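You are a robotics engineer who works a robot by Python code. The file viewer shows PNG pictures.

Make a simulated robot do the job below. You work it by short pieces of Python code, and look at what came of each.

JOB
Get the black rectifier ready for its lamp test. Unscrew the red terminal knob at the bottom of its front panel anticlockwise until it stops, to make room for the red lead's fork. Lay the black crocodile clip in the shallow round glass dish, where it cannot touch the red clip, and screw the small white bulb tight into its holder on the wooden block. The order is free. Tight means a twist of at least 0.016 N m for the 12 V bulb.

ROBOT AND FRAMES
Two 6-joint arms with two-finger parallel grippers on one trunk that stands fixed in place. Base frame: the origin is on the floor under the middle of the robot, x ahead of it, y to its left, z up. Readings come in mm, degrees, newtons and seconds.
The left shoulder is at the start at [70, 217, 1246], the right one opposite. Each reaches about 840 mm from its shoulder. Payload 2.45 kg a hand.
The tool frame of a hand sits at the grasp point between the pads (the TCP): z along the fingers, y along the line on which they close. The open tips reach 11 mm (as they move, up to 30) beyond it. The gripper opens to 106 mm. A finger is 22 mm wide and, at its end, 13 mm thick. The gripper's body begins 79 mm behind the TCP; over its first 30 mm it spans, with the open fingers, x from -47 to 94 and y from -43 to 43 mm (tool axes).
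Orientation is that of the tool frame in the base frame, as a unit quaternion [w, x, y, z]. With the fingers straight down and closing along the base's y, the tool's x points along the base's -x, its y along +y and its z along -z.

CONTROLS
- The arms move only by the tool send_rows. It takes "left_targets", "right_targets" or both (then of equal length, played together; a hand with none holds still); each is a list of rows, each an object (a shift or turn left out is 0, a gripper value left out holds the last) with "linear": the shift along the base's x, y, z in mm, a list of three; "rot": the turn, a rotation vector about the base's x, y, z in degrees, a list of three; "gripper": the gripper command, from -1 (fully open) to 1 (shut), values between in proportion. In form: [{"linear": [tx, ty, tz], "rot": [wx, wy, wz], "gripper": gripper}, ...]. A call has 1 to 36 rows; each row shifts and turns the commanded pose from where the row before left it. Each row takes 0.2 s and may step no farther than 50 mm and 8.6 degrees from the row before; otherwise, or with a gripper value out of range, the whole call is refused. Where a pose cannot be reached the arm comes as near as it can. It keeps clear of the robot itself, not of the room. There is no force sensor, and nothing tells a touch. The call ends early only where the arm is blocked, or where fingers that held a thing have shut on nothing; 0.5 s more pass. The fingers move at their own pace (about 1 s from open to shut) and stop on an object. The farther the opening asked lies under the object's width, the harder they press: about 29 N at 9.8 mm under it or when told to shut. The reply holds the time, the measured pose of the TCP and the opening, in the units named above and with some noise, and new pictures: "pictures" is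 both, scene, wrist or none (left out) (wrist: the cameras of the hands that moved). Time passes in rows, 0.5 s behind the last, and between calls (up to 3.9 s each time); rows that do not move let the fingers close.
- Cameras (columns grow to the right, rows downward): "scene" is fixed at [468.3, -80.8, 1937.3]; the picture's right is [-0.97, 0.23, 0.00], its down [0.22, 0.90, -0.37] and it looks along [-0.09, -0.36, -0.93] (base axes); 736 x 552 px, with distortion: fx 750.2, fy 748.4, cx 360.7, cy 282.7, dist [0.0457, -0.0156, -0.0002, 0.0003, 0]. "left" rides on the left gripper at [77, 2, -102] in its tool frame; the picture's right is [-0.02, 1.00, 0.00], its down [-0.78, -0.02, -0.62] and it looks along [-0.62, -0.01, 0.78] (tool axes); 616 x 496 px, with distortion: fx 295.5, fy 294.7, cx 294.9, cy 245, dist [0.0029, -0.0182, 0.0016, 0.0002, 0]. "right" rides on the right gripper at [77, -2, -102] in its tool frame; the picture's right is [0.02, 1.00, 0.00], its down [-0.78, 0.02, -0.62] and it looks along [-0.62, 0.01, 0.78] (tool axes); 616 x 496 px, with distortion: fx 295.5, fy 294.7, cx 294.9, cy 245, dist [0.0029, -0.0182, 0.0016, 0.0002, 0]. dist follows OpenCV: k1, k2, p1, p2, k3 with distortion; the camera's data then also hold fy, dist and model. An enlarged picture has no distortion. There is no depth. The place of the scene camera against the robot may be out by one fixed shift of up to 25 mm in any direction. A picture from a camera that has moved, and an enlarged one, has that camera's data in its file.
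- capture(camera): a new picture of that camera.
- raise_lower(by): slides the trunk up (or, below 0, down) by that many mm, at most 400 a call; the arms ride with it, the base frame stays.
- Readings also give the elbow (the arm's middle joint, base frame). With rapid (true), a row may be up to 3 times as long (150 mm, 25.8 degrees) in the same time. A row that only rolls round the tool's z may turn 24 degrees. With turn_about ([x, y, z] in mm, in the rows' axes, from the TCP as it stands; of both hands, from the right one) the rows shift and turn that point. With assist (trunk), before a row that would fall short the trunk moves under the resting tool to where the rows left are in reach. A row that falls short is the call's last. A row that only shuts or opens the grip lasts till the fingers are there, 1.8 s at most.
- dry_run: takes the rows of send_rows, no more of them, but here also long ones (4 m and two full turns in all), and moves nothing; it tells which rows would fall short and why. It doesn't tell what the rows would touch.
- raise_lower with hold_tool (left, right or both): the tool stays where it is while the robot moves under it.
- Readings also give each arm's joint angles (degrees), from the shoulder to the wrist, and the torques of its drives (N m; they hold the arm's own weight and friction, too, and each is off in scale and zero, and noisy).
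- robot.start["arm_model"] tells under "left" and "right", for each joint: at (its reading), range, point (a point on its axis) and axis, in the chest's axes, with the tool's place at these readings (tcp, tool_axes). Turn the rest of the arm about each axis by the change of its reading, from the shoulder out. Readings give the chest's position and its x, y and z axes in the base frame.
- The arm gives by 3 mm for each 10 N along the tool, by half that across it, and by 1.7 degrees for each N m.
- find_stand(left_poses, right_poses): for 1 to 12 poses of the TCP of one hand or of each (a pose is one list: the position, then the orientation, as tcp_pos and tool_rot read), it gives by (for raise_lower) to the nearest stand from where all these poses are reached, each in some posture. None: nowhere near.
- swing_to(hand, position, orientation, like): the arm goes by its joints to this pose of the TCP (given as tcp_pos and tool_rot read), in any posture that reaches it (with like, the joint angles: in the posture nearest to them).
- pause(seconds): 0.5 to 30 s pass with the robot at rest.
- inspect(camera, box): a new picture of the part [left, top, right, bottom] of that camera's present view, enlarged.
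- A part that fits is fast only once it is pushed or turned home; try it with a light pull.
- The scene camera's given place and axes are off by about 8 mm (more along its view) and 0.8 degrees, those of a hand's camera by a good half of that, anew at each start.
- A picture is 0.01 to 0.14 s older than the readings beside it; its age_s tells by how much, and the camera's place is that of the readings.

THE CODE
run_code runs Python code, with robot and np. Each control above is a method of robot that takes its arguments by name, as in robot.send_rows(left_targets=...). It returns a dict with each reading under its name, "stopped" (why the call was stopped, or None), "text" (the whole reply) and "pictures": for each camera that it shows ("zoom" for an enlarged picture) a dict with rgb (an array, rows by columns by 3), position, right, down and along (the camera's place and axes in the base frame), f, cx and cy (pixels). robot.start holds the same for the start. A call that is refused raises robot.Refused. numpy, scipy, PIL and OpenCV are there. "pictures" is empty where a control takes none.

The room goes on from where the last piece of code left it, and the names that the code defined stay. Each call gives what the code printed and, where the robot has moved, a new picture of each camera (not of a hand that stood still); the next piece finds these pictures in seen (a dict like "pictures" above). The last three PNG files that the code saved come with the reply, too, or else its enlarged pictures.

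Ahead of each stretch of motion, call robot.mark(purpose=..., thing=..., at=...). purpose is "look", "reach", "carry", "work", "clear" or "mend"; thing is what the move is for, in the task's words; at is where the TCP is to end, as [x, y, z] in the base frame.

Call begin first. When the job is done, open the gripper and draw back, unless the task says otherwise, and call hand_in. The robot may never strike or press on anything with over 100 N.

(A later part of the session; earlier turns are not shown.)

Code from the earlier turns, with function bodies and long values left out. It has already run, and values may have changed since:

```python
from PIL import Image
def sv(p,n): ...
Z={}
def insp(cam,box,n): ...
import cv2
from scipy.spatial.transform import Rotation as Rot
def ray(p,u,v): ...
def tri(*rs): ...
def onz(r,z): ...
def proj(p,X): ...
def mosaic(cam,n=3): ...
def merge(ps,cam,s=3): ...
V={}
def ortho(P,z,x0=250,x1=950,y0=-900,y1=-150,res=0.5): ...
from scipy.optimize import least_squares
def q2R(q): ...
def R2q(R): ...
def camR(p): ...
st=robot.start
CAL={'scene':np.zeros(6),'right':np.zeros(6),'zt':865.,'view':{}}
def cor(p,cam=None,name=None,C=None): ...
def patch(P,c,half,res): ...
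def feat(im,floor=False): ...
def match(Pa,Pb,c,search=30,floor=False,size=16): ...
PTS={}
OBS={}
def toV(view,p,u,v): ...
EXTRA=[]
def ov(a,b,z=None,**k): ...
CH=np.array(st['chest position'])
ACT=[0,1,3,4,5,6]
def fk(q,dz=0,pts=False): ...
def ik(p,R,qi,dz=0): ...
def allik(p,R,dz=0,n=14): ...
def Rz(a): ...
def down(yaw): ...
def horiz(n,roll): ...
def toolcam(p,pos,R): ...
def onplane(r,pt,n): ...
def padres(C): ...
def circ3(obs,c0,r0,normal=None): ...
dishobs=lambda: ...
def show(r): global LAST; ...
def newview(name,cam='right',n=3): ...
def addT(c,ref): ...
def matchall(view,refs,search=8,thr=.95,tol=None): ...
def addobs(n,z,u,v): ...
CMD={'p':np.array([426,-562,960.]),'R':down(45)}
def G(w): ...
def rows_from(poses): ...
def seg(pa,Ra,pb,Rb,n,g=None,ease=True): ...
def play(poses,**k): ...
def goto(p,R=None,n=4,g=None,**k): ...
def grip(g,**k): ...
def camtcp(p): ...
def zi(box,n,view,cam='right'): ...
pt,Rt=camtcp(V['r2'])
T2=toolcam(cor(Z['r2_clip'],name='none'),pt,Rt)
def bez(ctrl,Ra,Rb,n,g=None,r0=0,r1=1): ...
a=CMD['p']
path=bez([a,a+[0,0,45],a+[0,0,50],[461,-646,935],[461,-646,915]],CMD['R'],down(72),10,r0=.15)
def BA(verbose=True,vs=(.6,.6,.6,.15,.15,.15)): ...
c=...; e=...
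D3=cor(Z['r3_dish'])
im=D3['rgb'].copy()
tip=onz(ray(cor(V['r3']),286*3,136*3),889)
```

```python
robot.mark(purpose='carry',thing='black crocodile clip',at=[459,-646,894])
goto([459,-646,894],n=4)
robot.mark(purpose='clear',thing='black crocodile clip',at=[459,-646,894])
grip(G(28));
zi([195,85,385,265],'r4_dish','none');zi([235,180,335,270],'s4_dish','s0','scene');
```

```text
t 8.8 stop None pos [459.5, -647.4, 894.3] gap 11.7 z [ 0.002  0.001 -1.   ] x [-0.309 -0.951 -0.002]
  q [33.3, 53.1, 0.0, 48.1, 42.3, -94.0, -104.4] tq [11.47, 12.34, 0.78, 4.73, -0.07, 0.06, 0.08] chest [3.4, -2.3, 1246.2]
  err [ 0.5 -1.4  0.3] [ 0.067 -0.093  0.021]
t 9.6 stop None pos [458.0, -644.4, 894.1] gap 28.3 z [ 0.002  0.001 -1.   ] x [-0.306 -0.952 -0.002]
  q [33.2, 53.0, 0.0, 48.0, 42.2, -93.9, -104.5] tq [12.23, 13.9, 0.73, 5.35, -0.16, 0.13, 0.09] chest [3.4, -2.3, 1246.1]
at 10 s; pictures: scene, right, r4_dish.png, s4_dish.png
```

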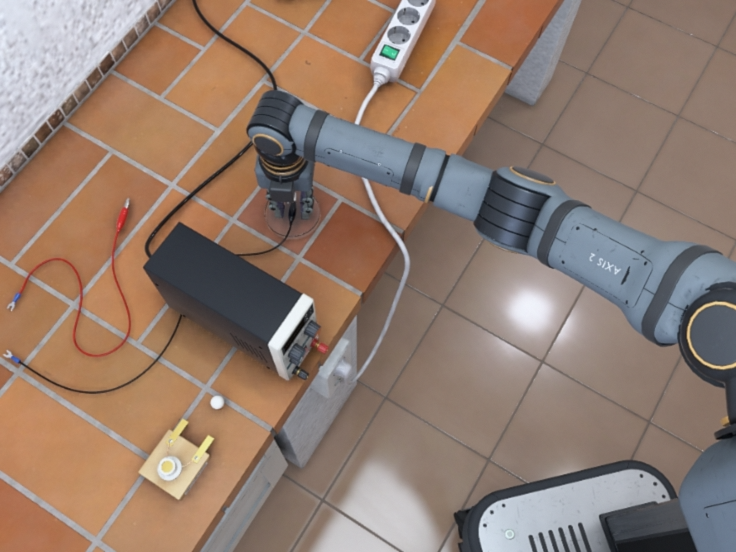

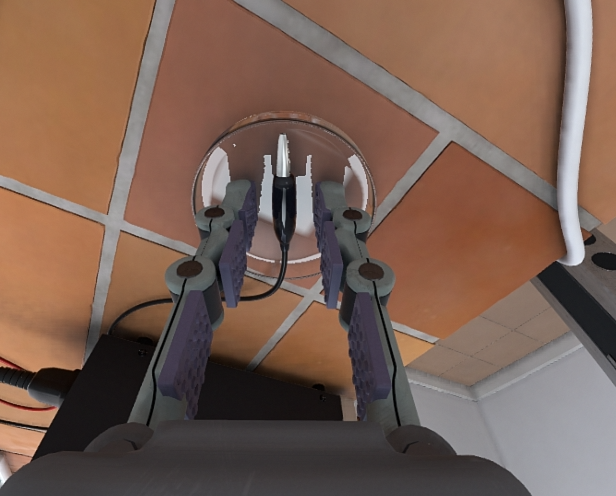

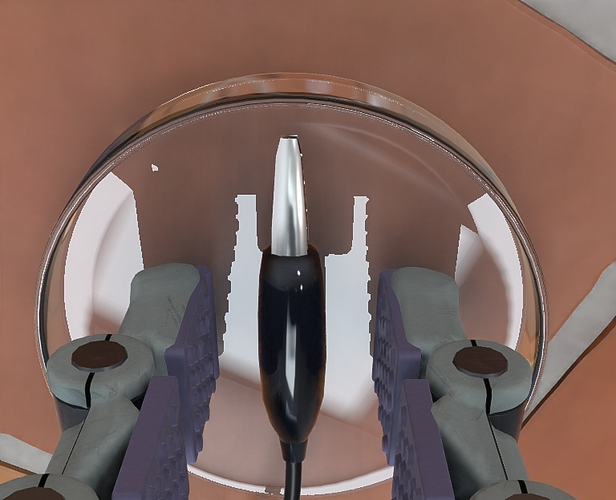

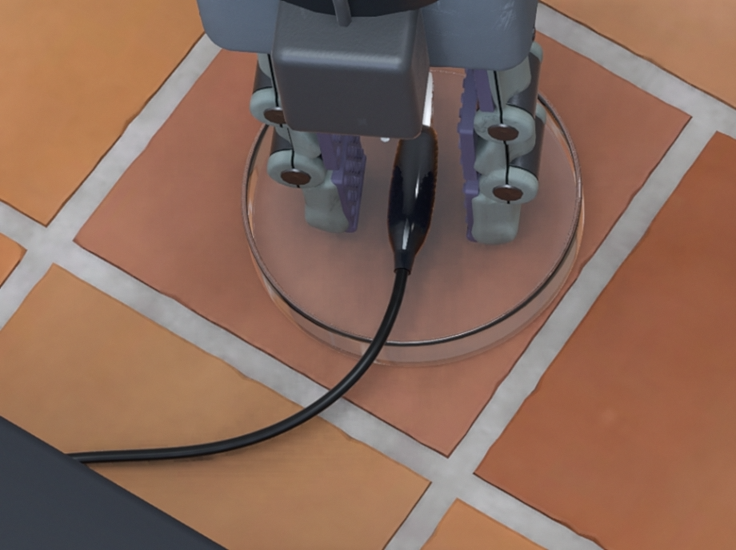

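```python
zt=CAL['zt'];r0c=cor(V['r0']);s1c=cor(V['s1']);Sp=cor(Z['s_panel']);Rp=cor(Z['r_panel'])
n45=np.array([-1,1,0])/2**.5;t45=np.array([1,1,0])/2**.5
K0=PTS['redtip'].copy()
def loc(X): d=np.array(X)-K0;return np.array([d@t45,d@n45,d[2]]).round(1)
print('edge',[loc(onz(ray(Sp,*uv),zt)) for uv in((597,76),(412,370),(290,547))],[loc(onz(ray(cor(V['r1']),u*3,v*3),zt)) for u,v in((399,186),(378,270),(428,70))])
print('edge r1knob',[loc(onz(ray(cor(Z['r1_knob']),*uv),zt)) for uv in((333,5),(288,185))])
s0c=cor(st['pictures']['scene'],'scene')
for n,a,b in (('rear R',(554,893),(180,222.5)),('rear L',(692,973),(144,267))):
    x,e=tri(ray(r0c,*a),ray(s0c,*b));print(n,loc(x),e);ztop=x[2]
print('front top',[loc(onz(ray(r0c,*uv),ztop)) for uv in((873,624),(1016,754))])
for n,a,b in (('amps big mark',(403,256),(314,270)),('volts big mark',(327,362),(413,372)),('volts small mark',(317,381),(398,344))):
    x,e=tri(ray(Sp,*a),ray(Rp,*b));print(n,loc(x),e)
for n,a,b in (('plug front',(540,405),(893,245)),('plate top R',(548,280),(836,199)),('plate top L',(447,445),(915,325))):
    x,e=tri(ray(Sp,*a),ray(r0c,*b));print(n,loc(x),e)
# white cord: match by epipolar search
sc=np.array([(357,376),(370,358),(383,335),(394,306),(402,285),(407,266),(404,248),(396,234)])*3.
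rc=np.array([(885,225),(860,180),(830,140),(790,90),(750,50),(715,20),(685,0)],float)
from scipy.interpolate import interp1d
scf=interp1d(np.arange(len(sc)),sc,axis=0,kind='cubic')(np.linspace(0,len(sc)-1,200))
for uv in rc:
    best=min((tri(ray(s1c,*s),ray(r0c,*uv)) for s in scf),key=lambda t:t[1][0]);print('cord',loc(best[0]),best[1])
zi([290,220,450,420],'s_plug','s0','scene');
```

```text
edge [array([-104.2,   -8.2,  -24.4]), array([ 13.1,  -5.4, -24.4]), array([ 81.8,  -6.7, -24.4])] [array([-104.5,   -7.5,  -24.4]), array([-18.7,  -7. , -24.4]), array([-179.9,   -8. ,  -24.4])]
edge r1knob [array([-24. ,  -7.1, -24.4]), array([ 14.8,  -6.9, -24.4])]
rear R [ -15.1 -237.7  136.6] [0.5, 0.5]
rear L [  62.2 -237.7  137.8] [0.6, 0.6]
front top [array([-16.6, -40.1, 137.8]), array([ 63. , -41. , 137.8])]
amps big mark [ 8.2 -6.5 80.2] [0.6, 0.6]
volts big mark [46.7 -7.3 79.2] [0.1, 0.1]
volts small mark [ 48.8 -10.7  58.3] [0.4, 0.4]
plug front [ -47.8    2.8 -237.6] [1.1, 1.1]
plate top R [ -90.   -11.5 -226. ] [8.8, 8.8]
plate top L [  -9.2  -14.3 -206.5] [0.3, 0.3]
cord [-108.    53.3  207.6] [0.1, 0.1]
cord [-114.8   52.6  181.3] [0.0, 0.0]
cord [-110.6   -1.2 -417.6] [0.0, 0.0]
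cord [-153.2   -1.5 -429.1] [0.1, 0.1]
cord [-191.2   -6.7 -447.4] [0.0, 0.0]
cord [-225.5  -16.2 -489.8] [0.0, 0.0]
cord [-297.6  -62.4 -847.9] [0.0, 0.0]
at 10 s; pictures: s_plug.png
```

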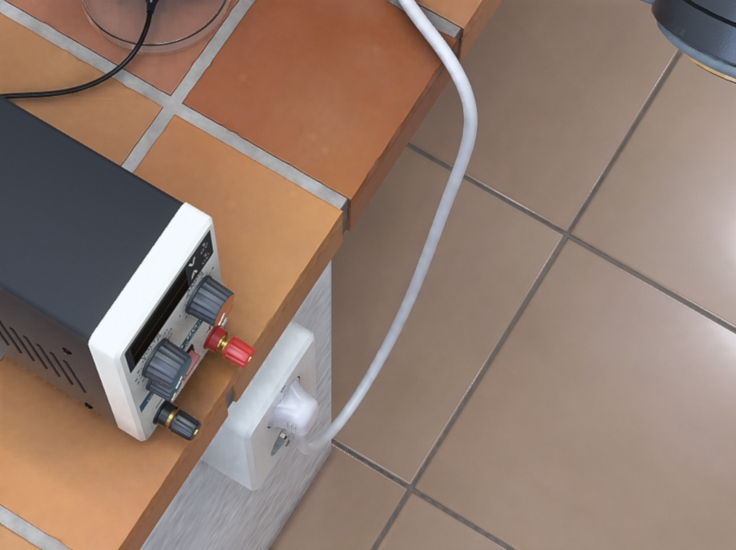

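```python
def W(t,n,z=0): return K0+t*t45+n*n45+[0,0,z]
def toolpts(gap=28):
    P=[]
    for x in(-12,12):
        for s in(-1,1):
            P+=[(x,s*(gap/2+13),29),(x,s*(gap/2+24),0),(x,s*(gap/2+26),-33),(x,s*gap/2,29)]
    for z in(-79,-109,-135):
        for x in(-47,0,47): P+=[(x,43,z),(x,-43,z)]
        P+=[(98,22,z),(98,-22,z)]
    for z in(-170,-217,-255):
        for a in range(0,360,45): P.append((48*np.cos(np.radians(a)),48*np.sin(np.radians(a)),z))
    return np.array(P,float)
def boxd(L,lo,hi): return np.linalg.norm(np.maximum(0,np.maximum(np.array(lo)-L,L-np.array(hi))),axis=1).min()
def clear(p,R,gap=28):
    X=toolpts(gap)@R.T+p-K0;L=np.stack([X@t45,X@n45,X[:,2]],1)
    return round(min(boxd(L,[-18,-240,-25],[65,-22,139]),boxd(L,[-8,-25,-8],[58,0,95])),1),round(boxd(L,[-2000,-600,-900],[2000,-7,-24.4]),1)
qa=np.array(LAST['right_joint angles'])
for nn in (18,60,80):
  for roll in (155,245):
    print(nn,roll,*ik(W(0,nn),horiz(n45,roll),[-21,7,0,103,-90,-50,roll-80]))
pl=CMD['p']+[-8,8,50];ql,_=ik(pl,CMD['R'],qa);print(ql)
qb,_=ik(W(0,70),horiz(n45,160),[-21,7,0,103,-90,-50,80])
Rp_=None;tot=0
for s in np.linspace(0,1,16):
    p,R,L=fk(ql+(qb-ql)*s,pts=True)
    if Rp_ is not None: tot+=np.degrees(Rot.from_matrix(R@Rp_.T).magnitude())
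    Rp_=R;print(p.round(0),loc(p),R[:,2],clear(p,R),round(tot),L[3].round(0))
```

```text
18 155 [-23.976   5.016   0.    104.838 -94.016 -47.006  77.6  ] 4.655712858652244e-13
18 245 [-23.976   5.014   0.    104.846 -94.011 -47.005 167.589] 7.244644923062518e-13
60 155 [ -29.476   -2.163    0.     108.58  -102.871  -45.356   80.41 ] 1.6293340784733163e-11
60 245 [ -29.476   -2.166    0.     108.588 -102.867  -45.353  170.4  ] 6.143309522620663e-13
80 155 [ -32.152   -6.02     0.     110.001 -108.05   -44.288   82.669] 5.603644741140906e-13
80 245 [ -32.143   -6.048    0.     110.251 -107.535  -44.188  172.   ] 1.353982474981748
[  31.204   57.269    0.      56.476   46.979 -100.17  -100.156]
[ 451. -638.  944.] [-168.4 -161.6   61.3] [ 0. -0. -1.] (np.float64(89.0), np.float64(56.7)) 0 [ 178. -468. 1124.]
[ 452. -637.  907.] [-167.  -162.1   24.6] [-0.052 -0.15  -0.987] (np.float64(73.4), np.float64(17.8)) 13 [ 177. -456. 1101.]
[ 453. -635.  876.] [-164.3 -160.8   -6.5] [-0.076 -0.294 -0.953] (np.float64(56.3), np.float64(0.0)) 25 [ 173. -442. 1078.]
[ 455. -629.  851.] [-159.2 -157.5  -32. ] [-0.073 -0.428 -0.901] (np.float64(20.9), np.float64(0.0)) 37 [ 165. -428. 1057.]
[ 456. -619.  830.] [-151.3 -151.9  -52.4] [-0.044 -0.546 -0.837] (np.float64(0.0), np.float64(0.0)) 48 [ 155. -412. 1036.]
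[ 458. -606.  815.] [-140.6 -143.6  -67.7] [ 0.008 -0.646 -0.764] (np.float64(0.0), np.float64(0.0)) 59 [ 142. -396. 1017.]
[ 459. -588.  805.] [-127.4 -132.2  -78.2] [ 0.076 -0.724 -0.685] (np.float64(0.0), np.float64(0.0)) 70 [ 127. -378. 1001.]
[ 460. -567.  799.] [-112.2 -117.8  -84.1] [ 0.155 -0.782 -0.604] (np.float64(0.0), np.float64(0.0)) 81 [ 109. -360.  986.]
[ 459. -543.  797.] [ -95.9 -100.2  -85.5] [ 0.241 -0.819 -0.521] (np.float64(0.0), np.float64(0.0)) 92 [  90. -341.  975.]
[ 456. -517.  800.] [-79.  -79.8 -82.5] [ 0.326 -0.838 -0.438] (np.float64(0.0), np.float64(0.0)) 103 [  70. -321.  966.]
[ 452. -489.  807.] [-62.5 -57.  -75.6] [ 0.409 -0.841 -0.355] (np.float64(8.2), np.float64(0.0)) 114 [  48. -301.  960.]
[ 446. -461.  818.] [-46.9 -32.4 -65. ] [ 0.485 -0.83  -0.275] (np.float64(23.7), np.float64(0.0)) 125 [  27. -281.  957.]
[ 437. -433.  831.] [-32.6  -6.7 -51.4] [ 0.553 -0.81  -0.197] (np.float64(26.1), np.float64(0.0)) 136 [   5. -260.  957.]
[ 428. -405.  847.] [-20.   19.4 -35.5] [ 0.613 -0.781 -0.124] (np.float64(14.9), np.float64(0.0)) 146 [ -17. -239.  961.]
[ 417. -379.  865.] [ -9.1  45.2 -18.1] [ 0.664 -0.746 -0.057] (np.float64(16.8), np.float64(21.8)) 155 [ -38. -217.  967.]
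[ 406. -355.  883.] [ 0. 70.  0.] [ 0.707 -0.707  0.   ] (np.float64(41.0), np.float64(48.2)) 164 [ -57. -196.  976.]
at 10 s; pictures: none, as the robot has not moved
```

```python
def check(path,gap=28,q=None,dry=True,every=1):
    q=np.array(LAST['right_joint angles']) if q is None else q;rows=rows_from(path)
    dz=LAST['chest position'][2]-CH[2]
    for i,((p,R,g),row) in enumerate(zip(path,rows)):
        q,e=ik(p,R,q,dz)
        if i%every==0 or i==len(path)-1: print(i,loc(p),q.round(0)[ACT],round(e,1),[float(c) for c in clear(p,R,gap)],round(np.linalg.norm(row['linear'])),round(np.linalg.norm(row['rot']),1))
    if dry: print(robot.dry_run(right_targets=rows)['text'])
    return q
a=CMD['p'];Rb=horiz(n45,160)
print(np.degrees(Rot.from_matrix(Rb@CMD['R'].T).as_rotvec()))
def bez2(ctrl,Ra,Rb,n,g=None,i0=2,i1=None):
    path=bez(ctrl,Ra,Rb,n,g);rv=Rot.from_matrix(Rb@Ra.T).as_rotvec();i1=i1 or n
    w=np.zeros(n);w[i0:i1]=1;w[i0]=.5;w[i1-1]=.5;s=np.cumsum(w)/w.sum()
    return [(p,Rot.from_rotvec(rv*k).as_matrix()@Ra,g) for (p,_,g),k in zip(path,s)]
path=bez2([a,a+[0,0,130],W(-120,-20,110),W(-10,62,60),W(0,58,0)],CMD['R'],Rb,23)
check(path);
```

```text
[  6.065 -99.161 -74.406]
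0 [-168.2 -172.4   23.4] [  35.   53.   47.   41.  -95. -105.] 0.0 [88.8, 18.8] 12 0.0
1 [-167.5 -170.4   36.7] [  35.   54.   50.   42.  -97. -104.] 0.0 [88.1, 32.1] 13 0.0
2 [-166.1 -166.3   50.1] [ 29.  58.  56.  49. -96. -98.] 0.0 [89.8, 44.2] 14 3.1
3 [-163.6 -159.9   62.9] [ 18.  65.  65.  63. -90. -89.] 0.0 [94.4, 54.7] 14 6.2
4 [-159.9 -150.8   74.2] [  1.  78.  74.  81. -76. -79.] 0.0 [100.0, 64.0] 15 6.2
5 [-154.8 -139.    83.7] [-13.  90.  77.  97. -62. -73.] 16.2 [105.5, 71.6] 16 6.2
6 [-148.2 -124.8   90.8] [-12.  90.  79.  96. -60. -68.] 38.9 [108.0, 77.2] 17 6.2
7 [-139.9 -108.4   95.5] [-13.  90.  83.  93. -57. -59.] 61.5 [100.9, 80.7] 19 6.2
8 [-130.2  -90.4   97.5] [-14.  90.  88.  86. -53. -47.] 82.4 [90.7, 81.9] 21 6.2
9 [-119.   -71.4   97.1] [-16.  90.  97.  73. -49. -27.] 99.2 [76.7, 81.0] 22 6.2
10 [-106.6  -52.    94.4] [-22.  90. 109.  48. -49.   2.] 107.7 [61.8, 78.1] 23 6.2
11 [-93.5 -33.   89.7] [-30.  90. 120.  22. -53.  32.] 104.0 [46.4, 73.5] 24 6.2
12 [-79.9 -14.9  83.3] [-39.  90. 126.   2. -59.  52.] 89.9 [31.5, 67.7] 23 6.2
13 [-66.3   1.6  75.6] [-45.  90. 130. -11. -65.  65.] 69.5 [24.2, 61.1] 23 6.2
14 [-53.2  16.2  66.9] [-50.  90. 132. -19. -69.  74.] 45.6 [14.2, 56.0] 21 6.2
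15 [-41.1  28.6  57.7] [-54.  90. 134. -26. -72.  81.] 20.2 [12.4, 52.6] 20 6.2
16 [-30.2  38.7  48.1] [-49.  67. 134. -35. -65.  67.] 0.0 [16.7, 50.3] 18 6.2
17 [-21.   46.4  38.6] [-42.  36. 131. -48. -53.  51.] 0.0 [16.2, 48.3] 15 6.2
18 [-13.5  51.9  29.4] [-39.  20. 127. -60. -45.  51.] 0.0 [19.7, 46.3] 13 6.2
19 [-7.8 55.4 20.7] [-36.  10. 122. -74. -42.  58.] 0.0 [23.5, 44.0] 11 6.2
20 [-3.8 57.4 12.8] [-34.   4. 117. -87. -41.  69.] 0.0 [26.4, 41.3] 9 6.2
21 [-1.3 58.1  5.8] [-31.  -0. 112. -98. -43.  80.] 0.0 [28.4, 38.3] 7 6.2
22 [ 0. 58.  0.] [ -29.   -2.  108. -102.  -45.   85.] 0.0 [29.0, 36.2] 6 3.1
right hand would fall short: row 6, 7, 8, 9, 10, 11, 12, 13, 14, 15, 16, 17, 18, 19, 20, 21, 22, 23 (row 6: the arm can't take that pose from this posture; short by 13.0 mm and 5.0 degrees; another posture of the arm reaches the last pose; with assist the robot looks for a place from which the rows are in reach)
at 10 s; pictures: scene
```

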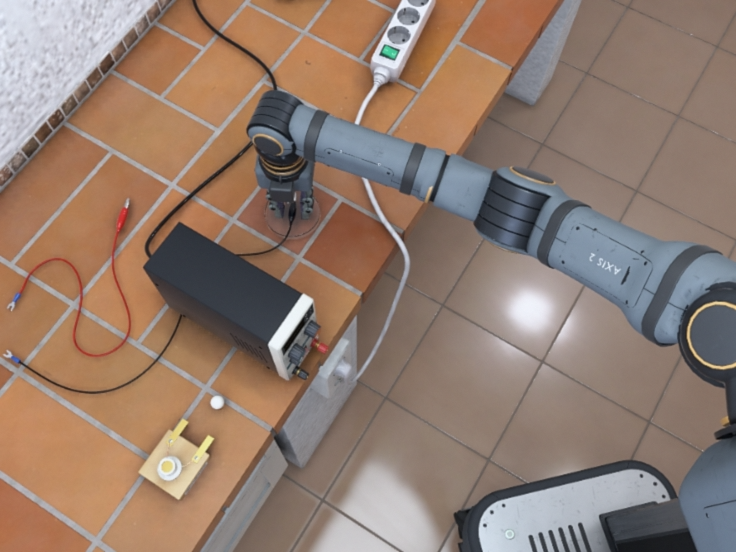

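```python
from math import comb
def sbox(L,lo,hi):
    d=np.maximum(np.array(lo)-L,L-np.array(hi));return np.linalg.norm(np.maximum(d,0),axis=1)+np.minimum(d.max(1),0)
def sclear(p,R,gap=28):
    X=toolpts(gap)@R.T+p-K0;L=np.stack([X@t45,X@n45,X[:,2]],1)
    return np.minimum(sbox(L,[-18,-240,-225],[65,-22,139]),sbox(L,[-8,-25,-8],[58,0,95])),sbox(L,[-2000,-600,-900],[2000,-7,-24.4])
def planj(pb,Rb,qb_guess,n,d0,d1,gap=28,mr=45,mt=60,g=None,k0=3,k1=2,wq=.5):
    dz=LAST['chest position'][2]-CH[2]
    pa,Ra=CMD['p'],CMD['R'];qa,_=ik(pa,Ra,LAST['right_joint angles'],dz);qb,e=ik(pb,Rb,qb_guess,dz);print(qa.round(),qb.round(),e)
    m=6;S=np.arange(0,n+1)/n;S=.6*S+.4*(3*S*S-2*S**3)
    B=np.array([[comb(m,k)*s**k*(1-s)**(m-k) for k in range(m+1)] for s in S])
    ca=[c.min() for c in sclear(pa,Ra,gap)];cb=[c.min() for c in sclear(pb,Rb,gap)]
    def build(x):
        C=np.array([qa+(qb-qa)*k/m for k in range(m+1)]);C[1:m][:,ACT]+=x.reshape(m-1,6);return B@C
    def f(x):
        Q=build(x);F=[fk(q,dz) for q in Q];P=np.array([a for a,_ in F]);r=[]
        for i,(p,R) in enumerate(F):
            c=sclear(p,R,gap)
            for j,mm in enumerate((mr,mt)):
                r.append(2*np.maximum(0,min(mm,ca[j]+13*i,cb[j]+6*(n-i))-c[j]))
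        r.append(wq*np.diff(Q,axis=0).ravel());r.append(.5*np.diff(P,axis=0).ravel());r.append(1.*np.diff(P,2,axis=0).ravel())
        r.append(np.concatenate([1.5*np.degrees(Rot.from_matrix(F[i+1][1]@F[i][1].T).as_rotvec()) for i in range(n)]))
        if d0 is not None: r.append(3*np.cross(P[1:k0+1]-pa,d0).ravel())
        if d1 is not None: r.append(3*np.cross(P[-k1-1:-1]-pb,d1).ravel())
        r.append(3*np.maximum(0,Q[:,1]-72));r.append(3*np.maximum(0,min(-3,qa[1],qb[1])-Q[:,1]));r.append(3*np.maximum(0,-110-Q[:,5]));r.append(3*np.maximum(0,Q[:,5]+25))
        return np.concatenate(r)
    s=least_squares(f,np.zeros((m-1)*6),max_nfev=40)
    return [(*fk(q,dz),g) for q in build(s.x)[1:-1]]+[(np.array(pb,float),Rb,g)]
path=planj(W(0,58,0),horiz(n45,160),[-29,-2,0,108,-102,-45,85],24,[0,0,1],None)
check(path);
```

```text
[  35.   52.    0.   45.   40.  -93. -106.] [ -29.   -2.    0.  108. -102.  -45.   85.] 7.417748359910719e-12
0 [-168.1 -173.9   29.4] [ 31.  54.  54.  40. -95. -97.] 0.0 [83.4, 23.2] 18 5.9
1 [-168.5 -173.6   45.5] [ 26.  56.  63.  40. -95. -89.] 0.0 [79.7, 37.3] 16 6.5
2 [-168.4 -171.4   59. ] [ 20.  59.  71.  40. -93. -80.] 0.0 [77.6, 48.6] 14 6.7
3 [-167.  -166.6   69.3] [ 15.  62.  79.  39. -92. -70.] 0.0 [75.2, 57.0] 11 6.6
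4 [-164.1 -158.4   76.1] [  9.  65.  86.  38. -90. -60.] 0.0 [71.2, 62.2] 11 6.5
5 [-160.2 -146.8   79.5] [  3.  68.  93.  36. -89. -50.] 0.0 [65.5, 64.4] 13 6.4
6 [-156.  -132.4   80.5] [ -3.  71.  99.  33. -89. -39.] 0.0 [53.9, 64.4] 15 6.6
7 [-152.  -116.2   80.3] [ -8.  72. 105.  28. -90. -28.] 0.0 [43.8, 63.6] 17 7.0
8 [-147.6  -99.1   80.3] [-13.  73. 110.  21. -92. -17.] 0.0 [43.9, 63.4] 18 7.6
9 [-142.3  -81.7   80.9] [-17.  72. 116.  14. -93.  -7.] 0.0 [45.0, 64.4] 18 8.0
10 [-135.6  -64.2   81.7] [-21.  70. 120.   5. -95.   2.] 0.0 [43.6, 66.4] 19 8.3
11 [-127.7  -46.4   82. ] [-24.  66. 124.  -4. -96.   9.] 0.0 [44.9, 68.5] 19 8.3
12 [-119.2  -28.7   81. ] [-27.  61. 127. -14. -95.  14.] 0.0 [47.6, 68.1] 20 8.0
13 [-110.6  -11.4   78.7] [-30.  55. 130. -23. -93.  18.] 0.0 [58.0, 65.5] 19 7.5
14 [-102.1    5.1   75.3] [-33.  48. 131. -32. -88.  21.] 0.0 [66.1, 62.4] 19 6.9
15 [-93.9  20.5  71.3] [-35.  40. 132. -41. -82.  24.] 0.0 [60.5, 59.7] 18 6.4
16 [-86.1  34.7  66.8] [-37.  32. 132. -50. -76.  27.] 0.0 [56.1, 59.2] 17 6.0
17 [-78.4  47.2  61.3] [-39.  25. 132. -57. -68.  32.] 0.0 [51.4, 60.2] 16 5.8
18 [-70.2  57.6  54.2] [-40.  17. 130. -65. -61.  38.] 0.0 [47.4, 61.1] 15 5.9
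19 [-60.7  65.4  45. ] [-40.  11. 128. -73. -55.  45.] 0.0 [44.9, 60.7] 15 6.0
20 [-49.2  69.9  33.5] [-39.   6. 124. -80. -50.  54.] 0.0 [42.8, 58.3] 17 6.1
21 [-35.2  70.3  20.9] [-37.   2. 120. -88. -47.  65.] 0.0 [41.0, 53.6] 19 6.1
22 [-18.5  66.4   9.1] [-33.  -0. 114. -95. -46.  75.] 0.0 [37.0, 46.3] 21 5.8
23 [ 0. 58.  0.] [ -29.   -2.  108. -102.  -45.   85.] 0.0 [29.0, 36.2] 22 5.4
every row is in reach
at 10 s; pictures: scene
```

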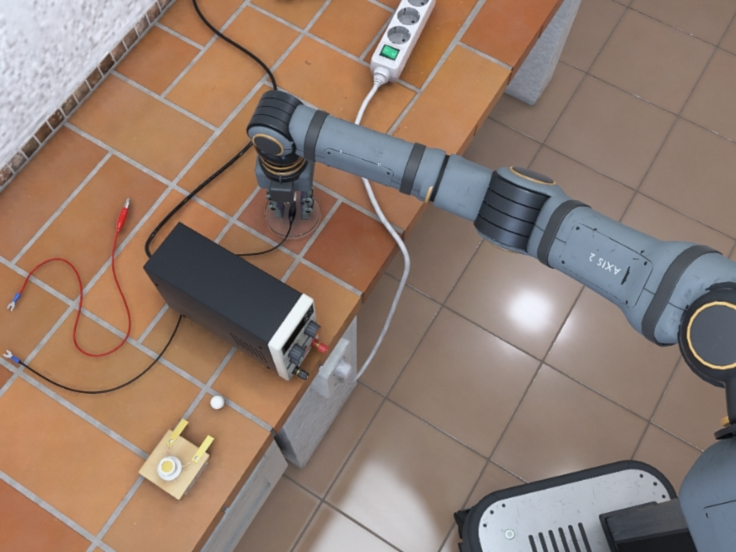

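```python
robot.mark(purpose='reach',thing='red terminal knob',at=[float(x) for x in W(0,18,0).round(1)])
play(path);
```

```text
t 15.7 stop None pos [415.8, -363.4, 884.4] gap 28.3 z [ 0.708 -0.706 -0.002] x [-0.247 -0.244 -0.938]
  q [-29.8, -2.1, 0.0, 109.3, -102.4, -45.3, 84.5] tq [3.28, 1.78, 0.72, 8.01, -1.05, -0.35, 0.11] chest [2.6, -0.6, 1245.6]
  err [1.016 0.254 1.666] [-0.129  0.329  0.058]
at 16 s; pictures: scene, right
```

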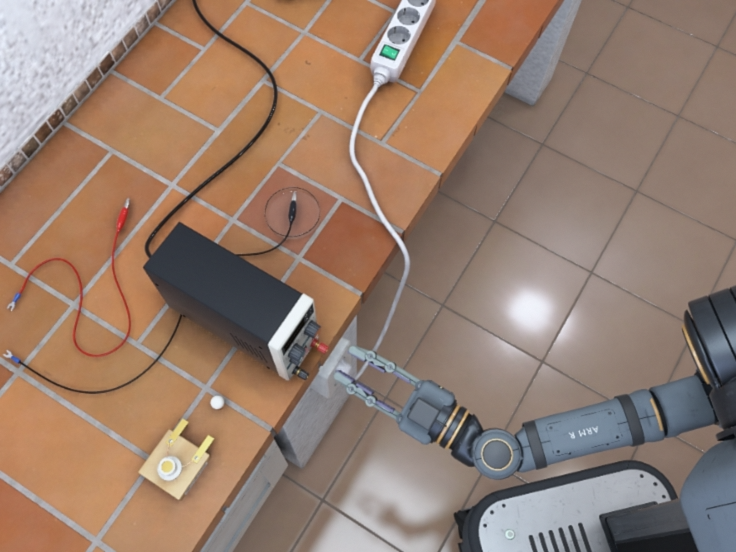

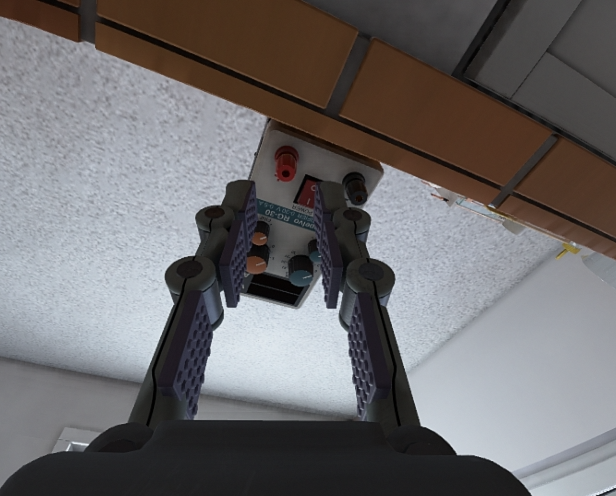

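```python
def lightview(name):
    p=robot.capture(camera='right')['pictures']['right']
    P={k:np.array(p[k]) for k in ('position','right','down','along')};P.update(f=295.5*3,cx=294.9*3,cy=245.*3,cam='right',view=name);V[name]=P
    print(name,'tcp from cam',camtcp(P)[0],'cmd',CMD['p'])
lightview('r5')
zi([255,130,325,195],'r5_knob','r5');zi([235,110,405,300],'r5_panel','r5');zi([280,310,400,410],'s5_knob','s0','scene');
print(proj(cor(Z['r5_knob']),K0),proj(cor(Z['r5_panel']),PTS['blktip']))
```

```text
r5 tcp from cam [ 415.509 -363.712  884.117] cmd [ 414.784 -363.654  882.734]
[286.434 331.977] [412.99  232.665]
at 16 s; pictures: r5_knob.png, r5_panel.png, s5_knob.png
```

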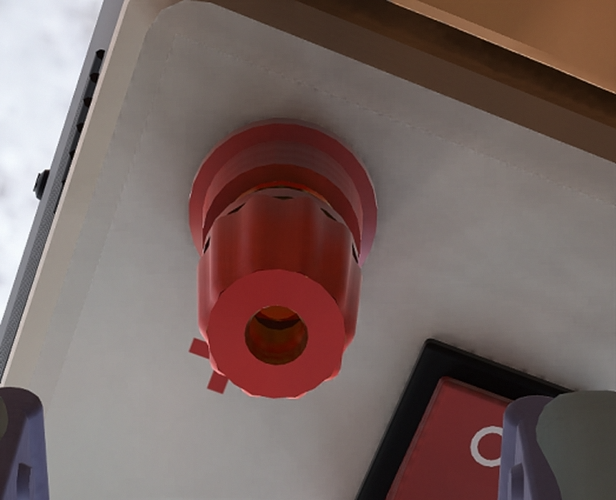

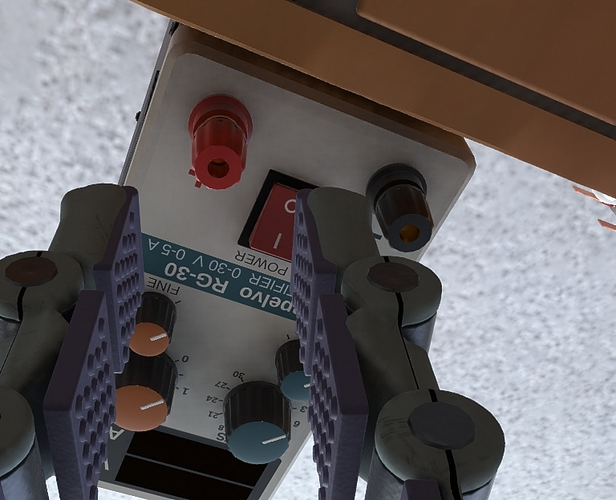

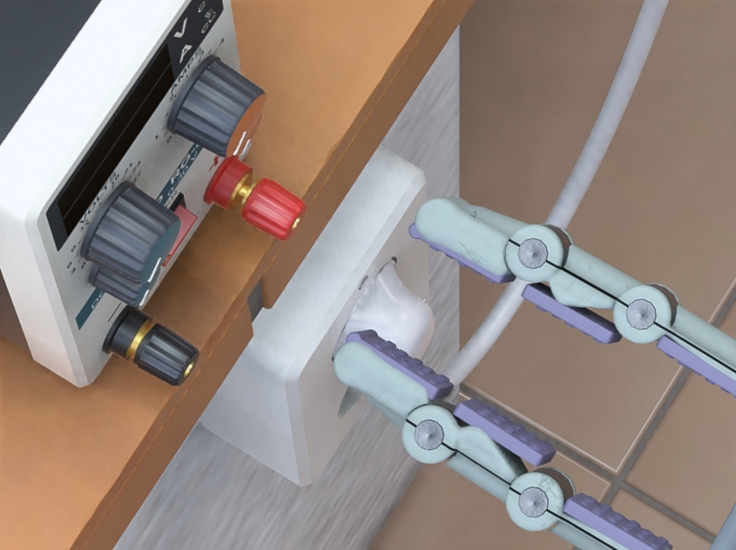

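```python
addobs('redtip','r5_knob',276.5,335);addobs('blktip','r5_panel',409,233.5);addobs('redtip','r1_knob',392,246)
BA();
print(loc(PTS['redtip']),loc(PTS['blktip']))
K=PTS['redtip'].copy()
def onaxis(p,u,v,K=K):
    x,e=tri(ray(cor(p),u,v),(K,n45));return round(float((x-K)@n45),2),2*e[0]
print([onaxis(Z['r1_knob'],*uv) for uv in((305,199),(308,290),(385,207),(390,284),(288,243),(273,243))])
print([onaxis(Z['r5_knob'],*uv) for uv in((283,212),(208,333),(345,333))])
zi([305,335,335,358],'s5_gap','s0','scene');
```

```text
scene [-16.538   3.797  13.449   0.224   0.059  -0.352] [3.011 2.729 2.572 0.141 0.153 0.207]
right [ 4.32   1.272  3.857  0.027 -0.004  0.199] [0.707 0.964 0.862 0.114 0.155 0.184]
zt 858.5439388383877 1.1852901827120492
rms 0.3184173005335689 bad []
r0 [-0.058 -0.064 -0.265 -0.018 -0.019 -0.103]
r1 [ 0.353  0.218  0.329 -0.026 -0.049 -0.089]
r2 [-0.092  0.021 -0.832 -0.013 -0.074  0.211]
r3 [-0.115 -0.266  0.874  0.099  0.125  0.055]
r5 [ 0.114  0.16   0.018 -0.03   0.023  0.003]
redtip [ 455.5 -404.7  883.5]
blktip [ 490.9 -372.9  883.6]
screwA [ 692.5 -328.3  880. ]
screwB [ 661.5 -297.3  880. ]
holder [ 698.1 -291.8  896. ]
stripA1 [ 672.  -355.1  879.6]
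stripB2 [ 634.4 -317.8  879.1]
cliptip [ 401.5 -589.2  865.9]
clipend [ 443.3 -547.2  866.9]
[-0.2  0.2  0.7] [47.3 -2.3  0.9]
[(-12.22, 6.4), (-12.32, 6.4), (-0.64, 5.4), (-0.47, 5.4), (-14.89, 0.2), (-17.06, 0.2)]
[(-23.76, 0.0), (1.1, 5.0), (-0.39, 5.0)]
at 16 s; pictures: s5_gap.png
```

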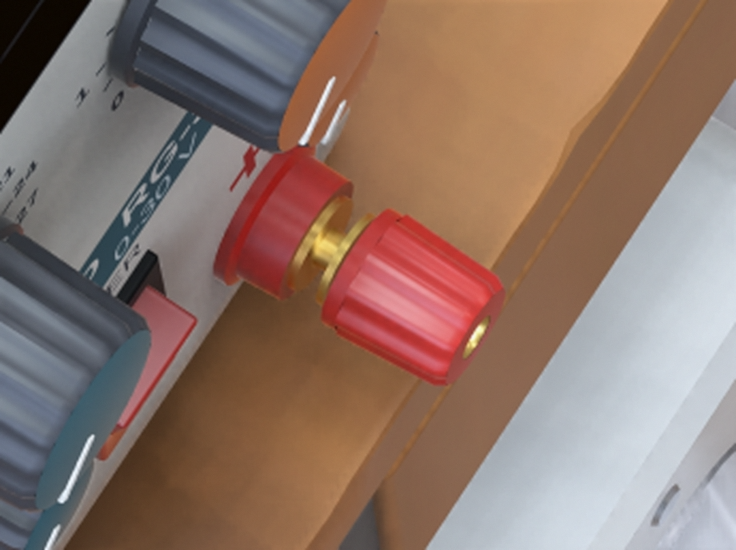

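```python
pk=K+18.5*n45-[.3,0,.6]
robot.mark(purpose='reach',thing='red terminal knob',at=[float(x) for x in pk.round(1)])
a=CMD['p'];n=10
path=[(a+(pk-a)*(lambda s:.5*s+.5*(3*s*s-2*s**3))(i/n),horiz(n45,160+80*i/n),G(21)) for i in range(1,n+1)]
check(path,gap=21,every=3)
play(path);ROLL=240
lightview('r6');zi([235,150,335,240],'r6_knob','r6');zi([295,325,355,370],'s6_knob','s0','scene');
```

```text
0 [-0.  55.5  0. ] [ -29.   -1.  108. -102.  -46.   93.] 0.0 [26.5, 34.4] 3 8.0
3 [-0.2 43.3  0. ] [-27.   1. 107. -99. -46. 116.] 0.0 [14.3, 22.7] 5 8.0
6 [-0.3 29.   0.1] [-25.   3. 106. -96. -47. 139.] 0.0 [0.0, 7.1] 5 8.0
9 [-0.4 18.9  0.1] [-24.   5. 105. -94. -47. 163.] 0.0 [0.0, 0.0] 3 8.0
every row is in reach
t 18.2 stop None pos [438.0, -390.7, 882.9] gap 21.7 z [ 0.703 -0.711 -0.01 ] x [ 0.612  0.612 -0.5  ]
  q [-25.0, 4.8, 0.0, 106.0, -93.4, -47.2, 161.8] tq [7.31, 3.42, 0.63, 8.96, -1.1, 0.83, 0.26] chest [1.5, 1.2, 1245.8]
  err [-4.117  0.9    0.049] [ 0.4    0.384 -0.315]
r6 tcp from cam [ 438.267 -389.132  881.624] cmd [ 442.117 -391.6    882.851]
at 18 s; pictures: scene, right, r6_knob.png, s6_knob.png
```

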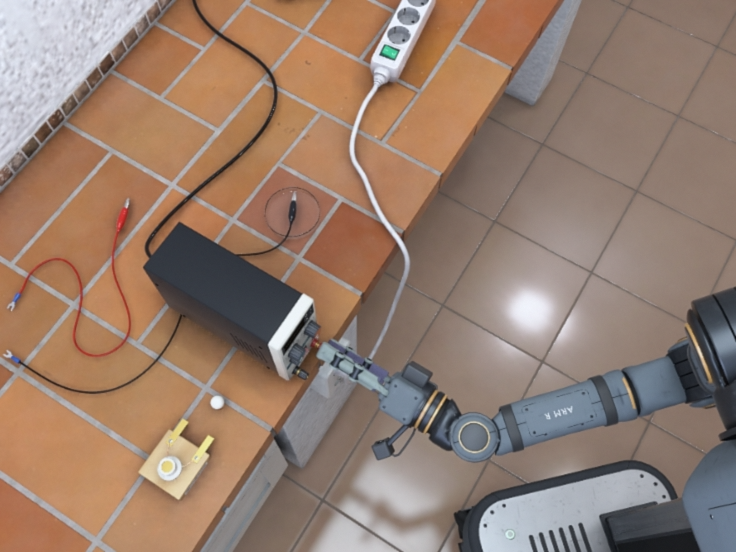

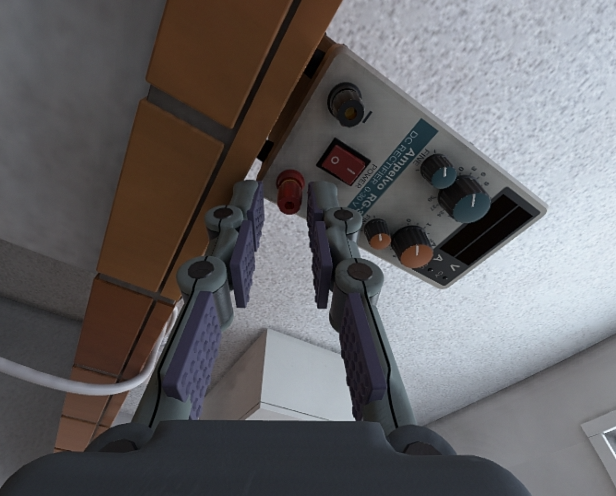

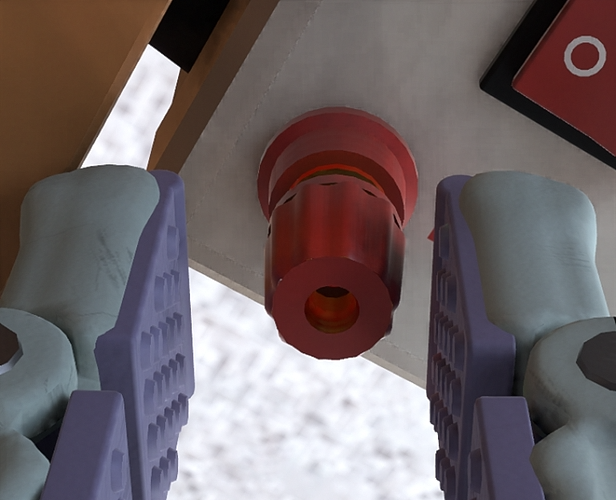

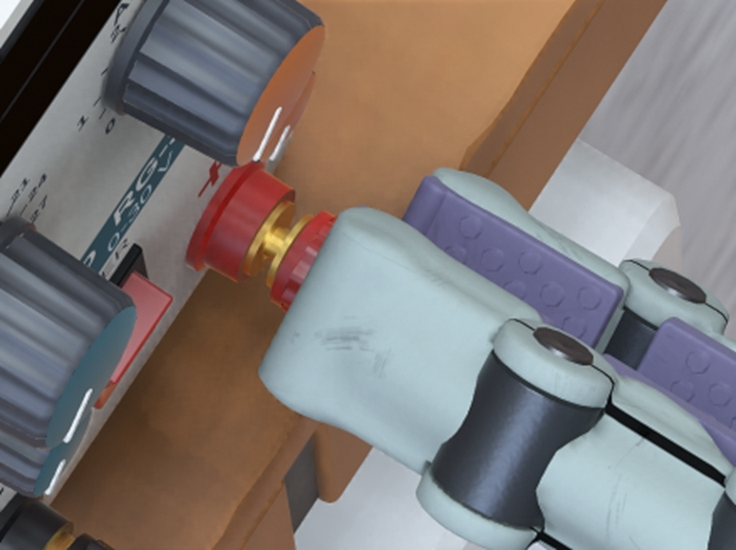

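```python
pk=K+24.0*n45-[0,0,.3]
robot.mark(purpose='mend',thing='red terminal knob',at=[float(x) for x in pk.round(1)])
goto(pk,n=2)
print(loc(LAST['right_tcp_pos']))
lightview('r7');zi([235,150,335,240],'r7_knob','r7');zi([295,325,355,370],'s7_knob','s0','scene');print(loc(camtcp(V['r7'])[0]))
```

```text
t 19.1 stop None pos [439.3, -388.1, 882.8] gap 21.1 z [ 0.706 -0.708 -0.008] x [ 0.61   0.614 -0.501]
  q [-25.3, 4.4, 0.0, 106.5, -94.0, -46.9, 162.1] tq [3.62, 3.09, 0.75, 8.5, -1.21, -0.14, 0.14] chest [3.9, 0.4, 1246.6]
  err [ 0.772 -0.389 -0.351] [ 0.278  0.379 -0.072]
[ 0.  23.4  0.1]
r7 tcp from cam [ 440.779 -388.065  881.972] cmd [ 438.528 -387.711  883.151]
[ 1.1 22.4 -0.8]
at 19 s; pictures: scene, r7_knob.png, s7_knob.png
```

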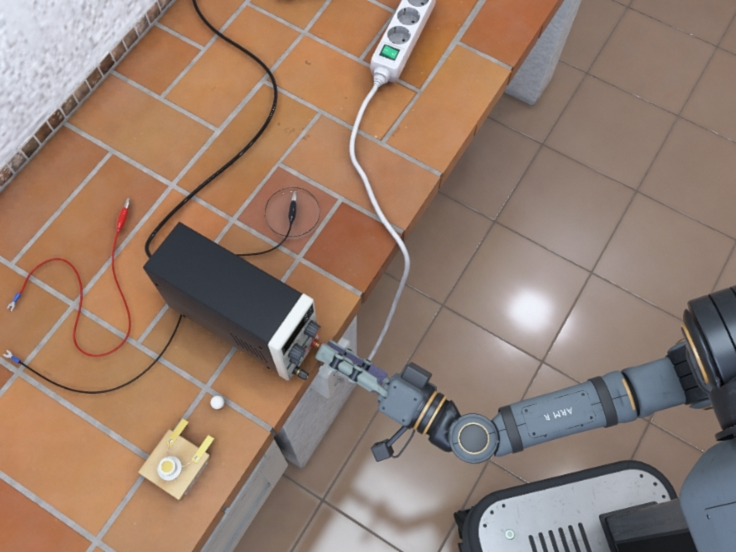

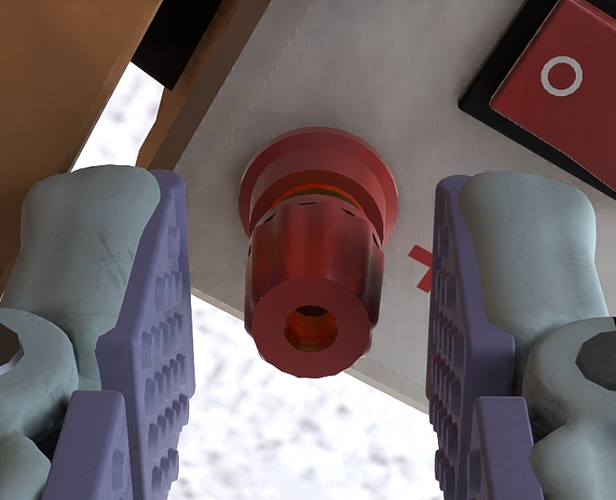

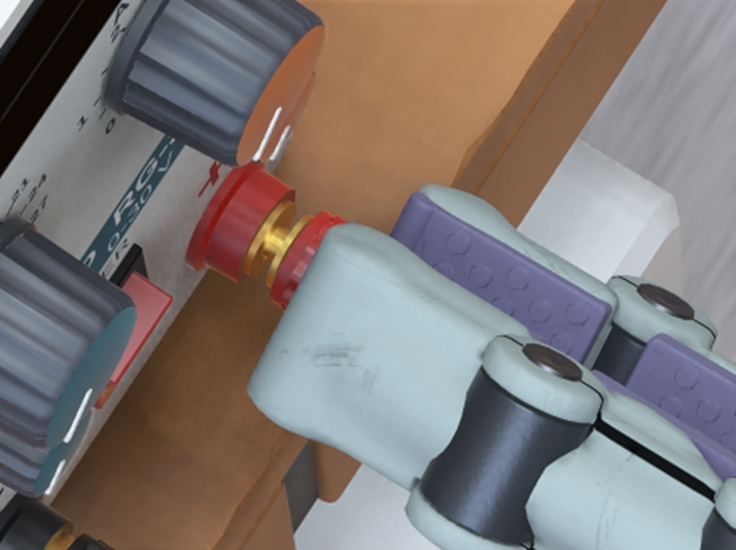

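```python
def tcam(p):
    a,b=camtcp(p);q=dict(p);q['view']='none';return toolcam(cor(q,'right'),a,b)
print(onplane(ray(tcam(Z['r7_knob']),311,328),[0,0,0],[1,0,0]),onplane(ray(tcam(Z['r7_knob']),318,208),[0,0,0],[1,0,0]))
robot.mark(purpose='work',thing='red terminal knob',at=[float(x) for x in pk.round(1)])
r=grip(G(8))
zi([235,150,335,240],'k0','none')
def rollto(roll,n,dn=0,g=None):
    global ROLL
    a=CMD['p'];path=[(a+n45*dn*i/n,horiz(n45,ROLL+(roll-ROLL)*i/n),g) for i in range(1,n+1)]
    r=play(path);ROLL=roll;print('  loc',loc(r['right_tcp_pos']));return r
if r['right_finger_gap']>9:
    rollto(130,6)
    zi([235,150,335,240],'k1','none');zi([305,335,335,358],'g1','s0','scene')
```

```text
[ 0.     0.195 20.337] [-0.     0.428 42.153]
t 20.1 stop None pos [438.9, -388.2, 883.0] gap 11.4 z [ 0.708 -0.706 -0.002] x [ 0.612  0.615 -0.497]
  q [-25.3, 4.4, 0.0, 106.2, -94.7, -47.0, 163.0] tq [3.96, 3.01, 0.67, 8.04, -0.95, -0.24, 0.07] chest [3.5, 0.5, 1246.6]
t 21.8 stop None pos [438.8, -387.9, 882.9] gap 11.4 z [ 0.712 -0.702  0.   ] x [-0.54  -0.548 -0.639]
  q [-25.4, 4.4, 0.0, 106.1, -95.1, -46.8, 52.7] tq [2.42, 1.8, 0.68, 6.48, -0.73, 0.03, 0.05] chest [3.5, 0.1, 1246.6]
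  err [ 0.272 -0.189 -0.251] [-0.225  0.203  0.373]
  loc [-0.2 23.9  0.2]
at 22 s; pictures: scene, right, k0.png, k1.png, g1.png
```

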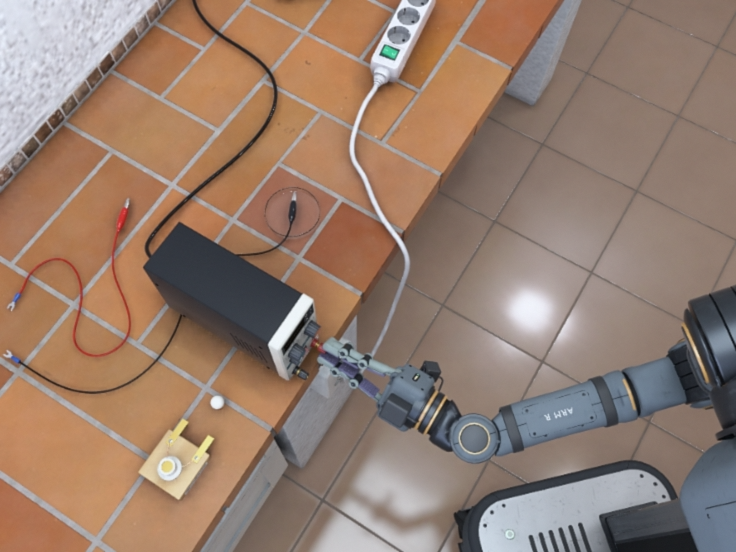

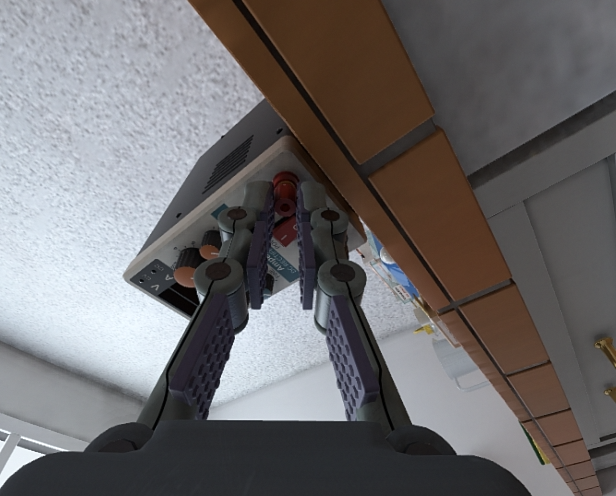

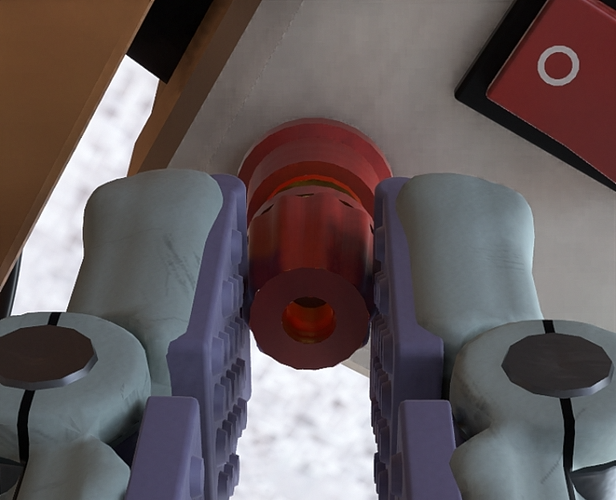

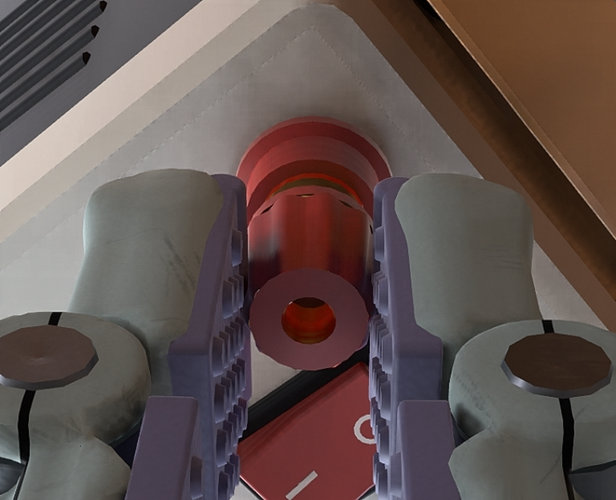

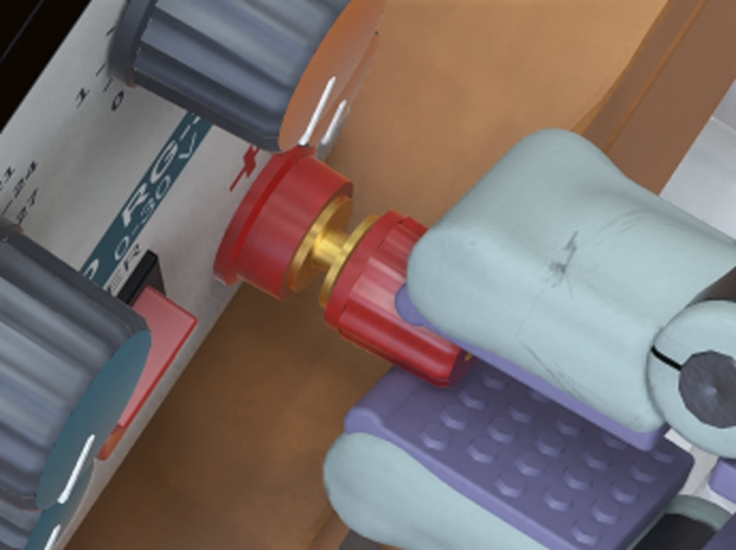

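```python
from scipy.ndimage import map_coordinates
def gapm(name):
    p=cor(Z[name]);ns=np.arange(-24,-6,.02);out=[]
    for dt in(-1.,0,1.):
        uv=np.array([proj(p,K+n*n45+dt*t45) for n in ns]);im=p['rgb'].astype(float)
        g=map_coordinates(im[...,1]-im[...,2],[uv[:,1],uv[:,0]],order=1)
        i=np.where(g>20)[0];out.append((ns[i[0]],ns[i[-1]]))
    o=np.mean(out,0);print(name,'brass from',o.round(2),'len',round(o[1]-o[0],2))
gapm('s5_gap');gapm('g1')
rollto(4,6,dn=.2)
zi([235,150,335,240],'k2','none');zi([305,335,335,358],'g2','s0','scene');gapm('g2')
```

```text
s5_gap brass from [-19.11 -14.59] len 4.51
g1 brass from [-19.11 -14.29] len 4.81
t 23.7 stop None pos [436.7, -387.4, 882.9] gap 11.4 z [ 0.707 -0.707  0.003] x [-0.049 -0.045  0.998]
  q [-25.3, 4.3, 0.0, 106.0, -95.4, -47.0, -72.8] tq [2.26, 2.13, 0.73, 6.68, -0.68, -0.38, 0.05] chest [3.6, 0.5, 1246.6]
  err [-1.687  0.17  -0.251] [-0.229 -0.002 -0.008]
  loc [-1.3 25.7  0.2]
g2 brass from [-19.09 -13.95] len 5.15
at 24 s; pictures: scene, right, k2.png, g2.png
```

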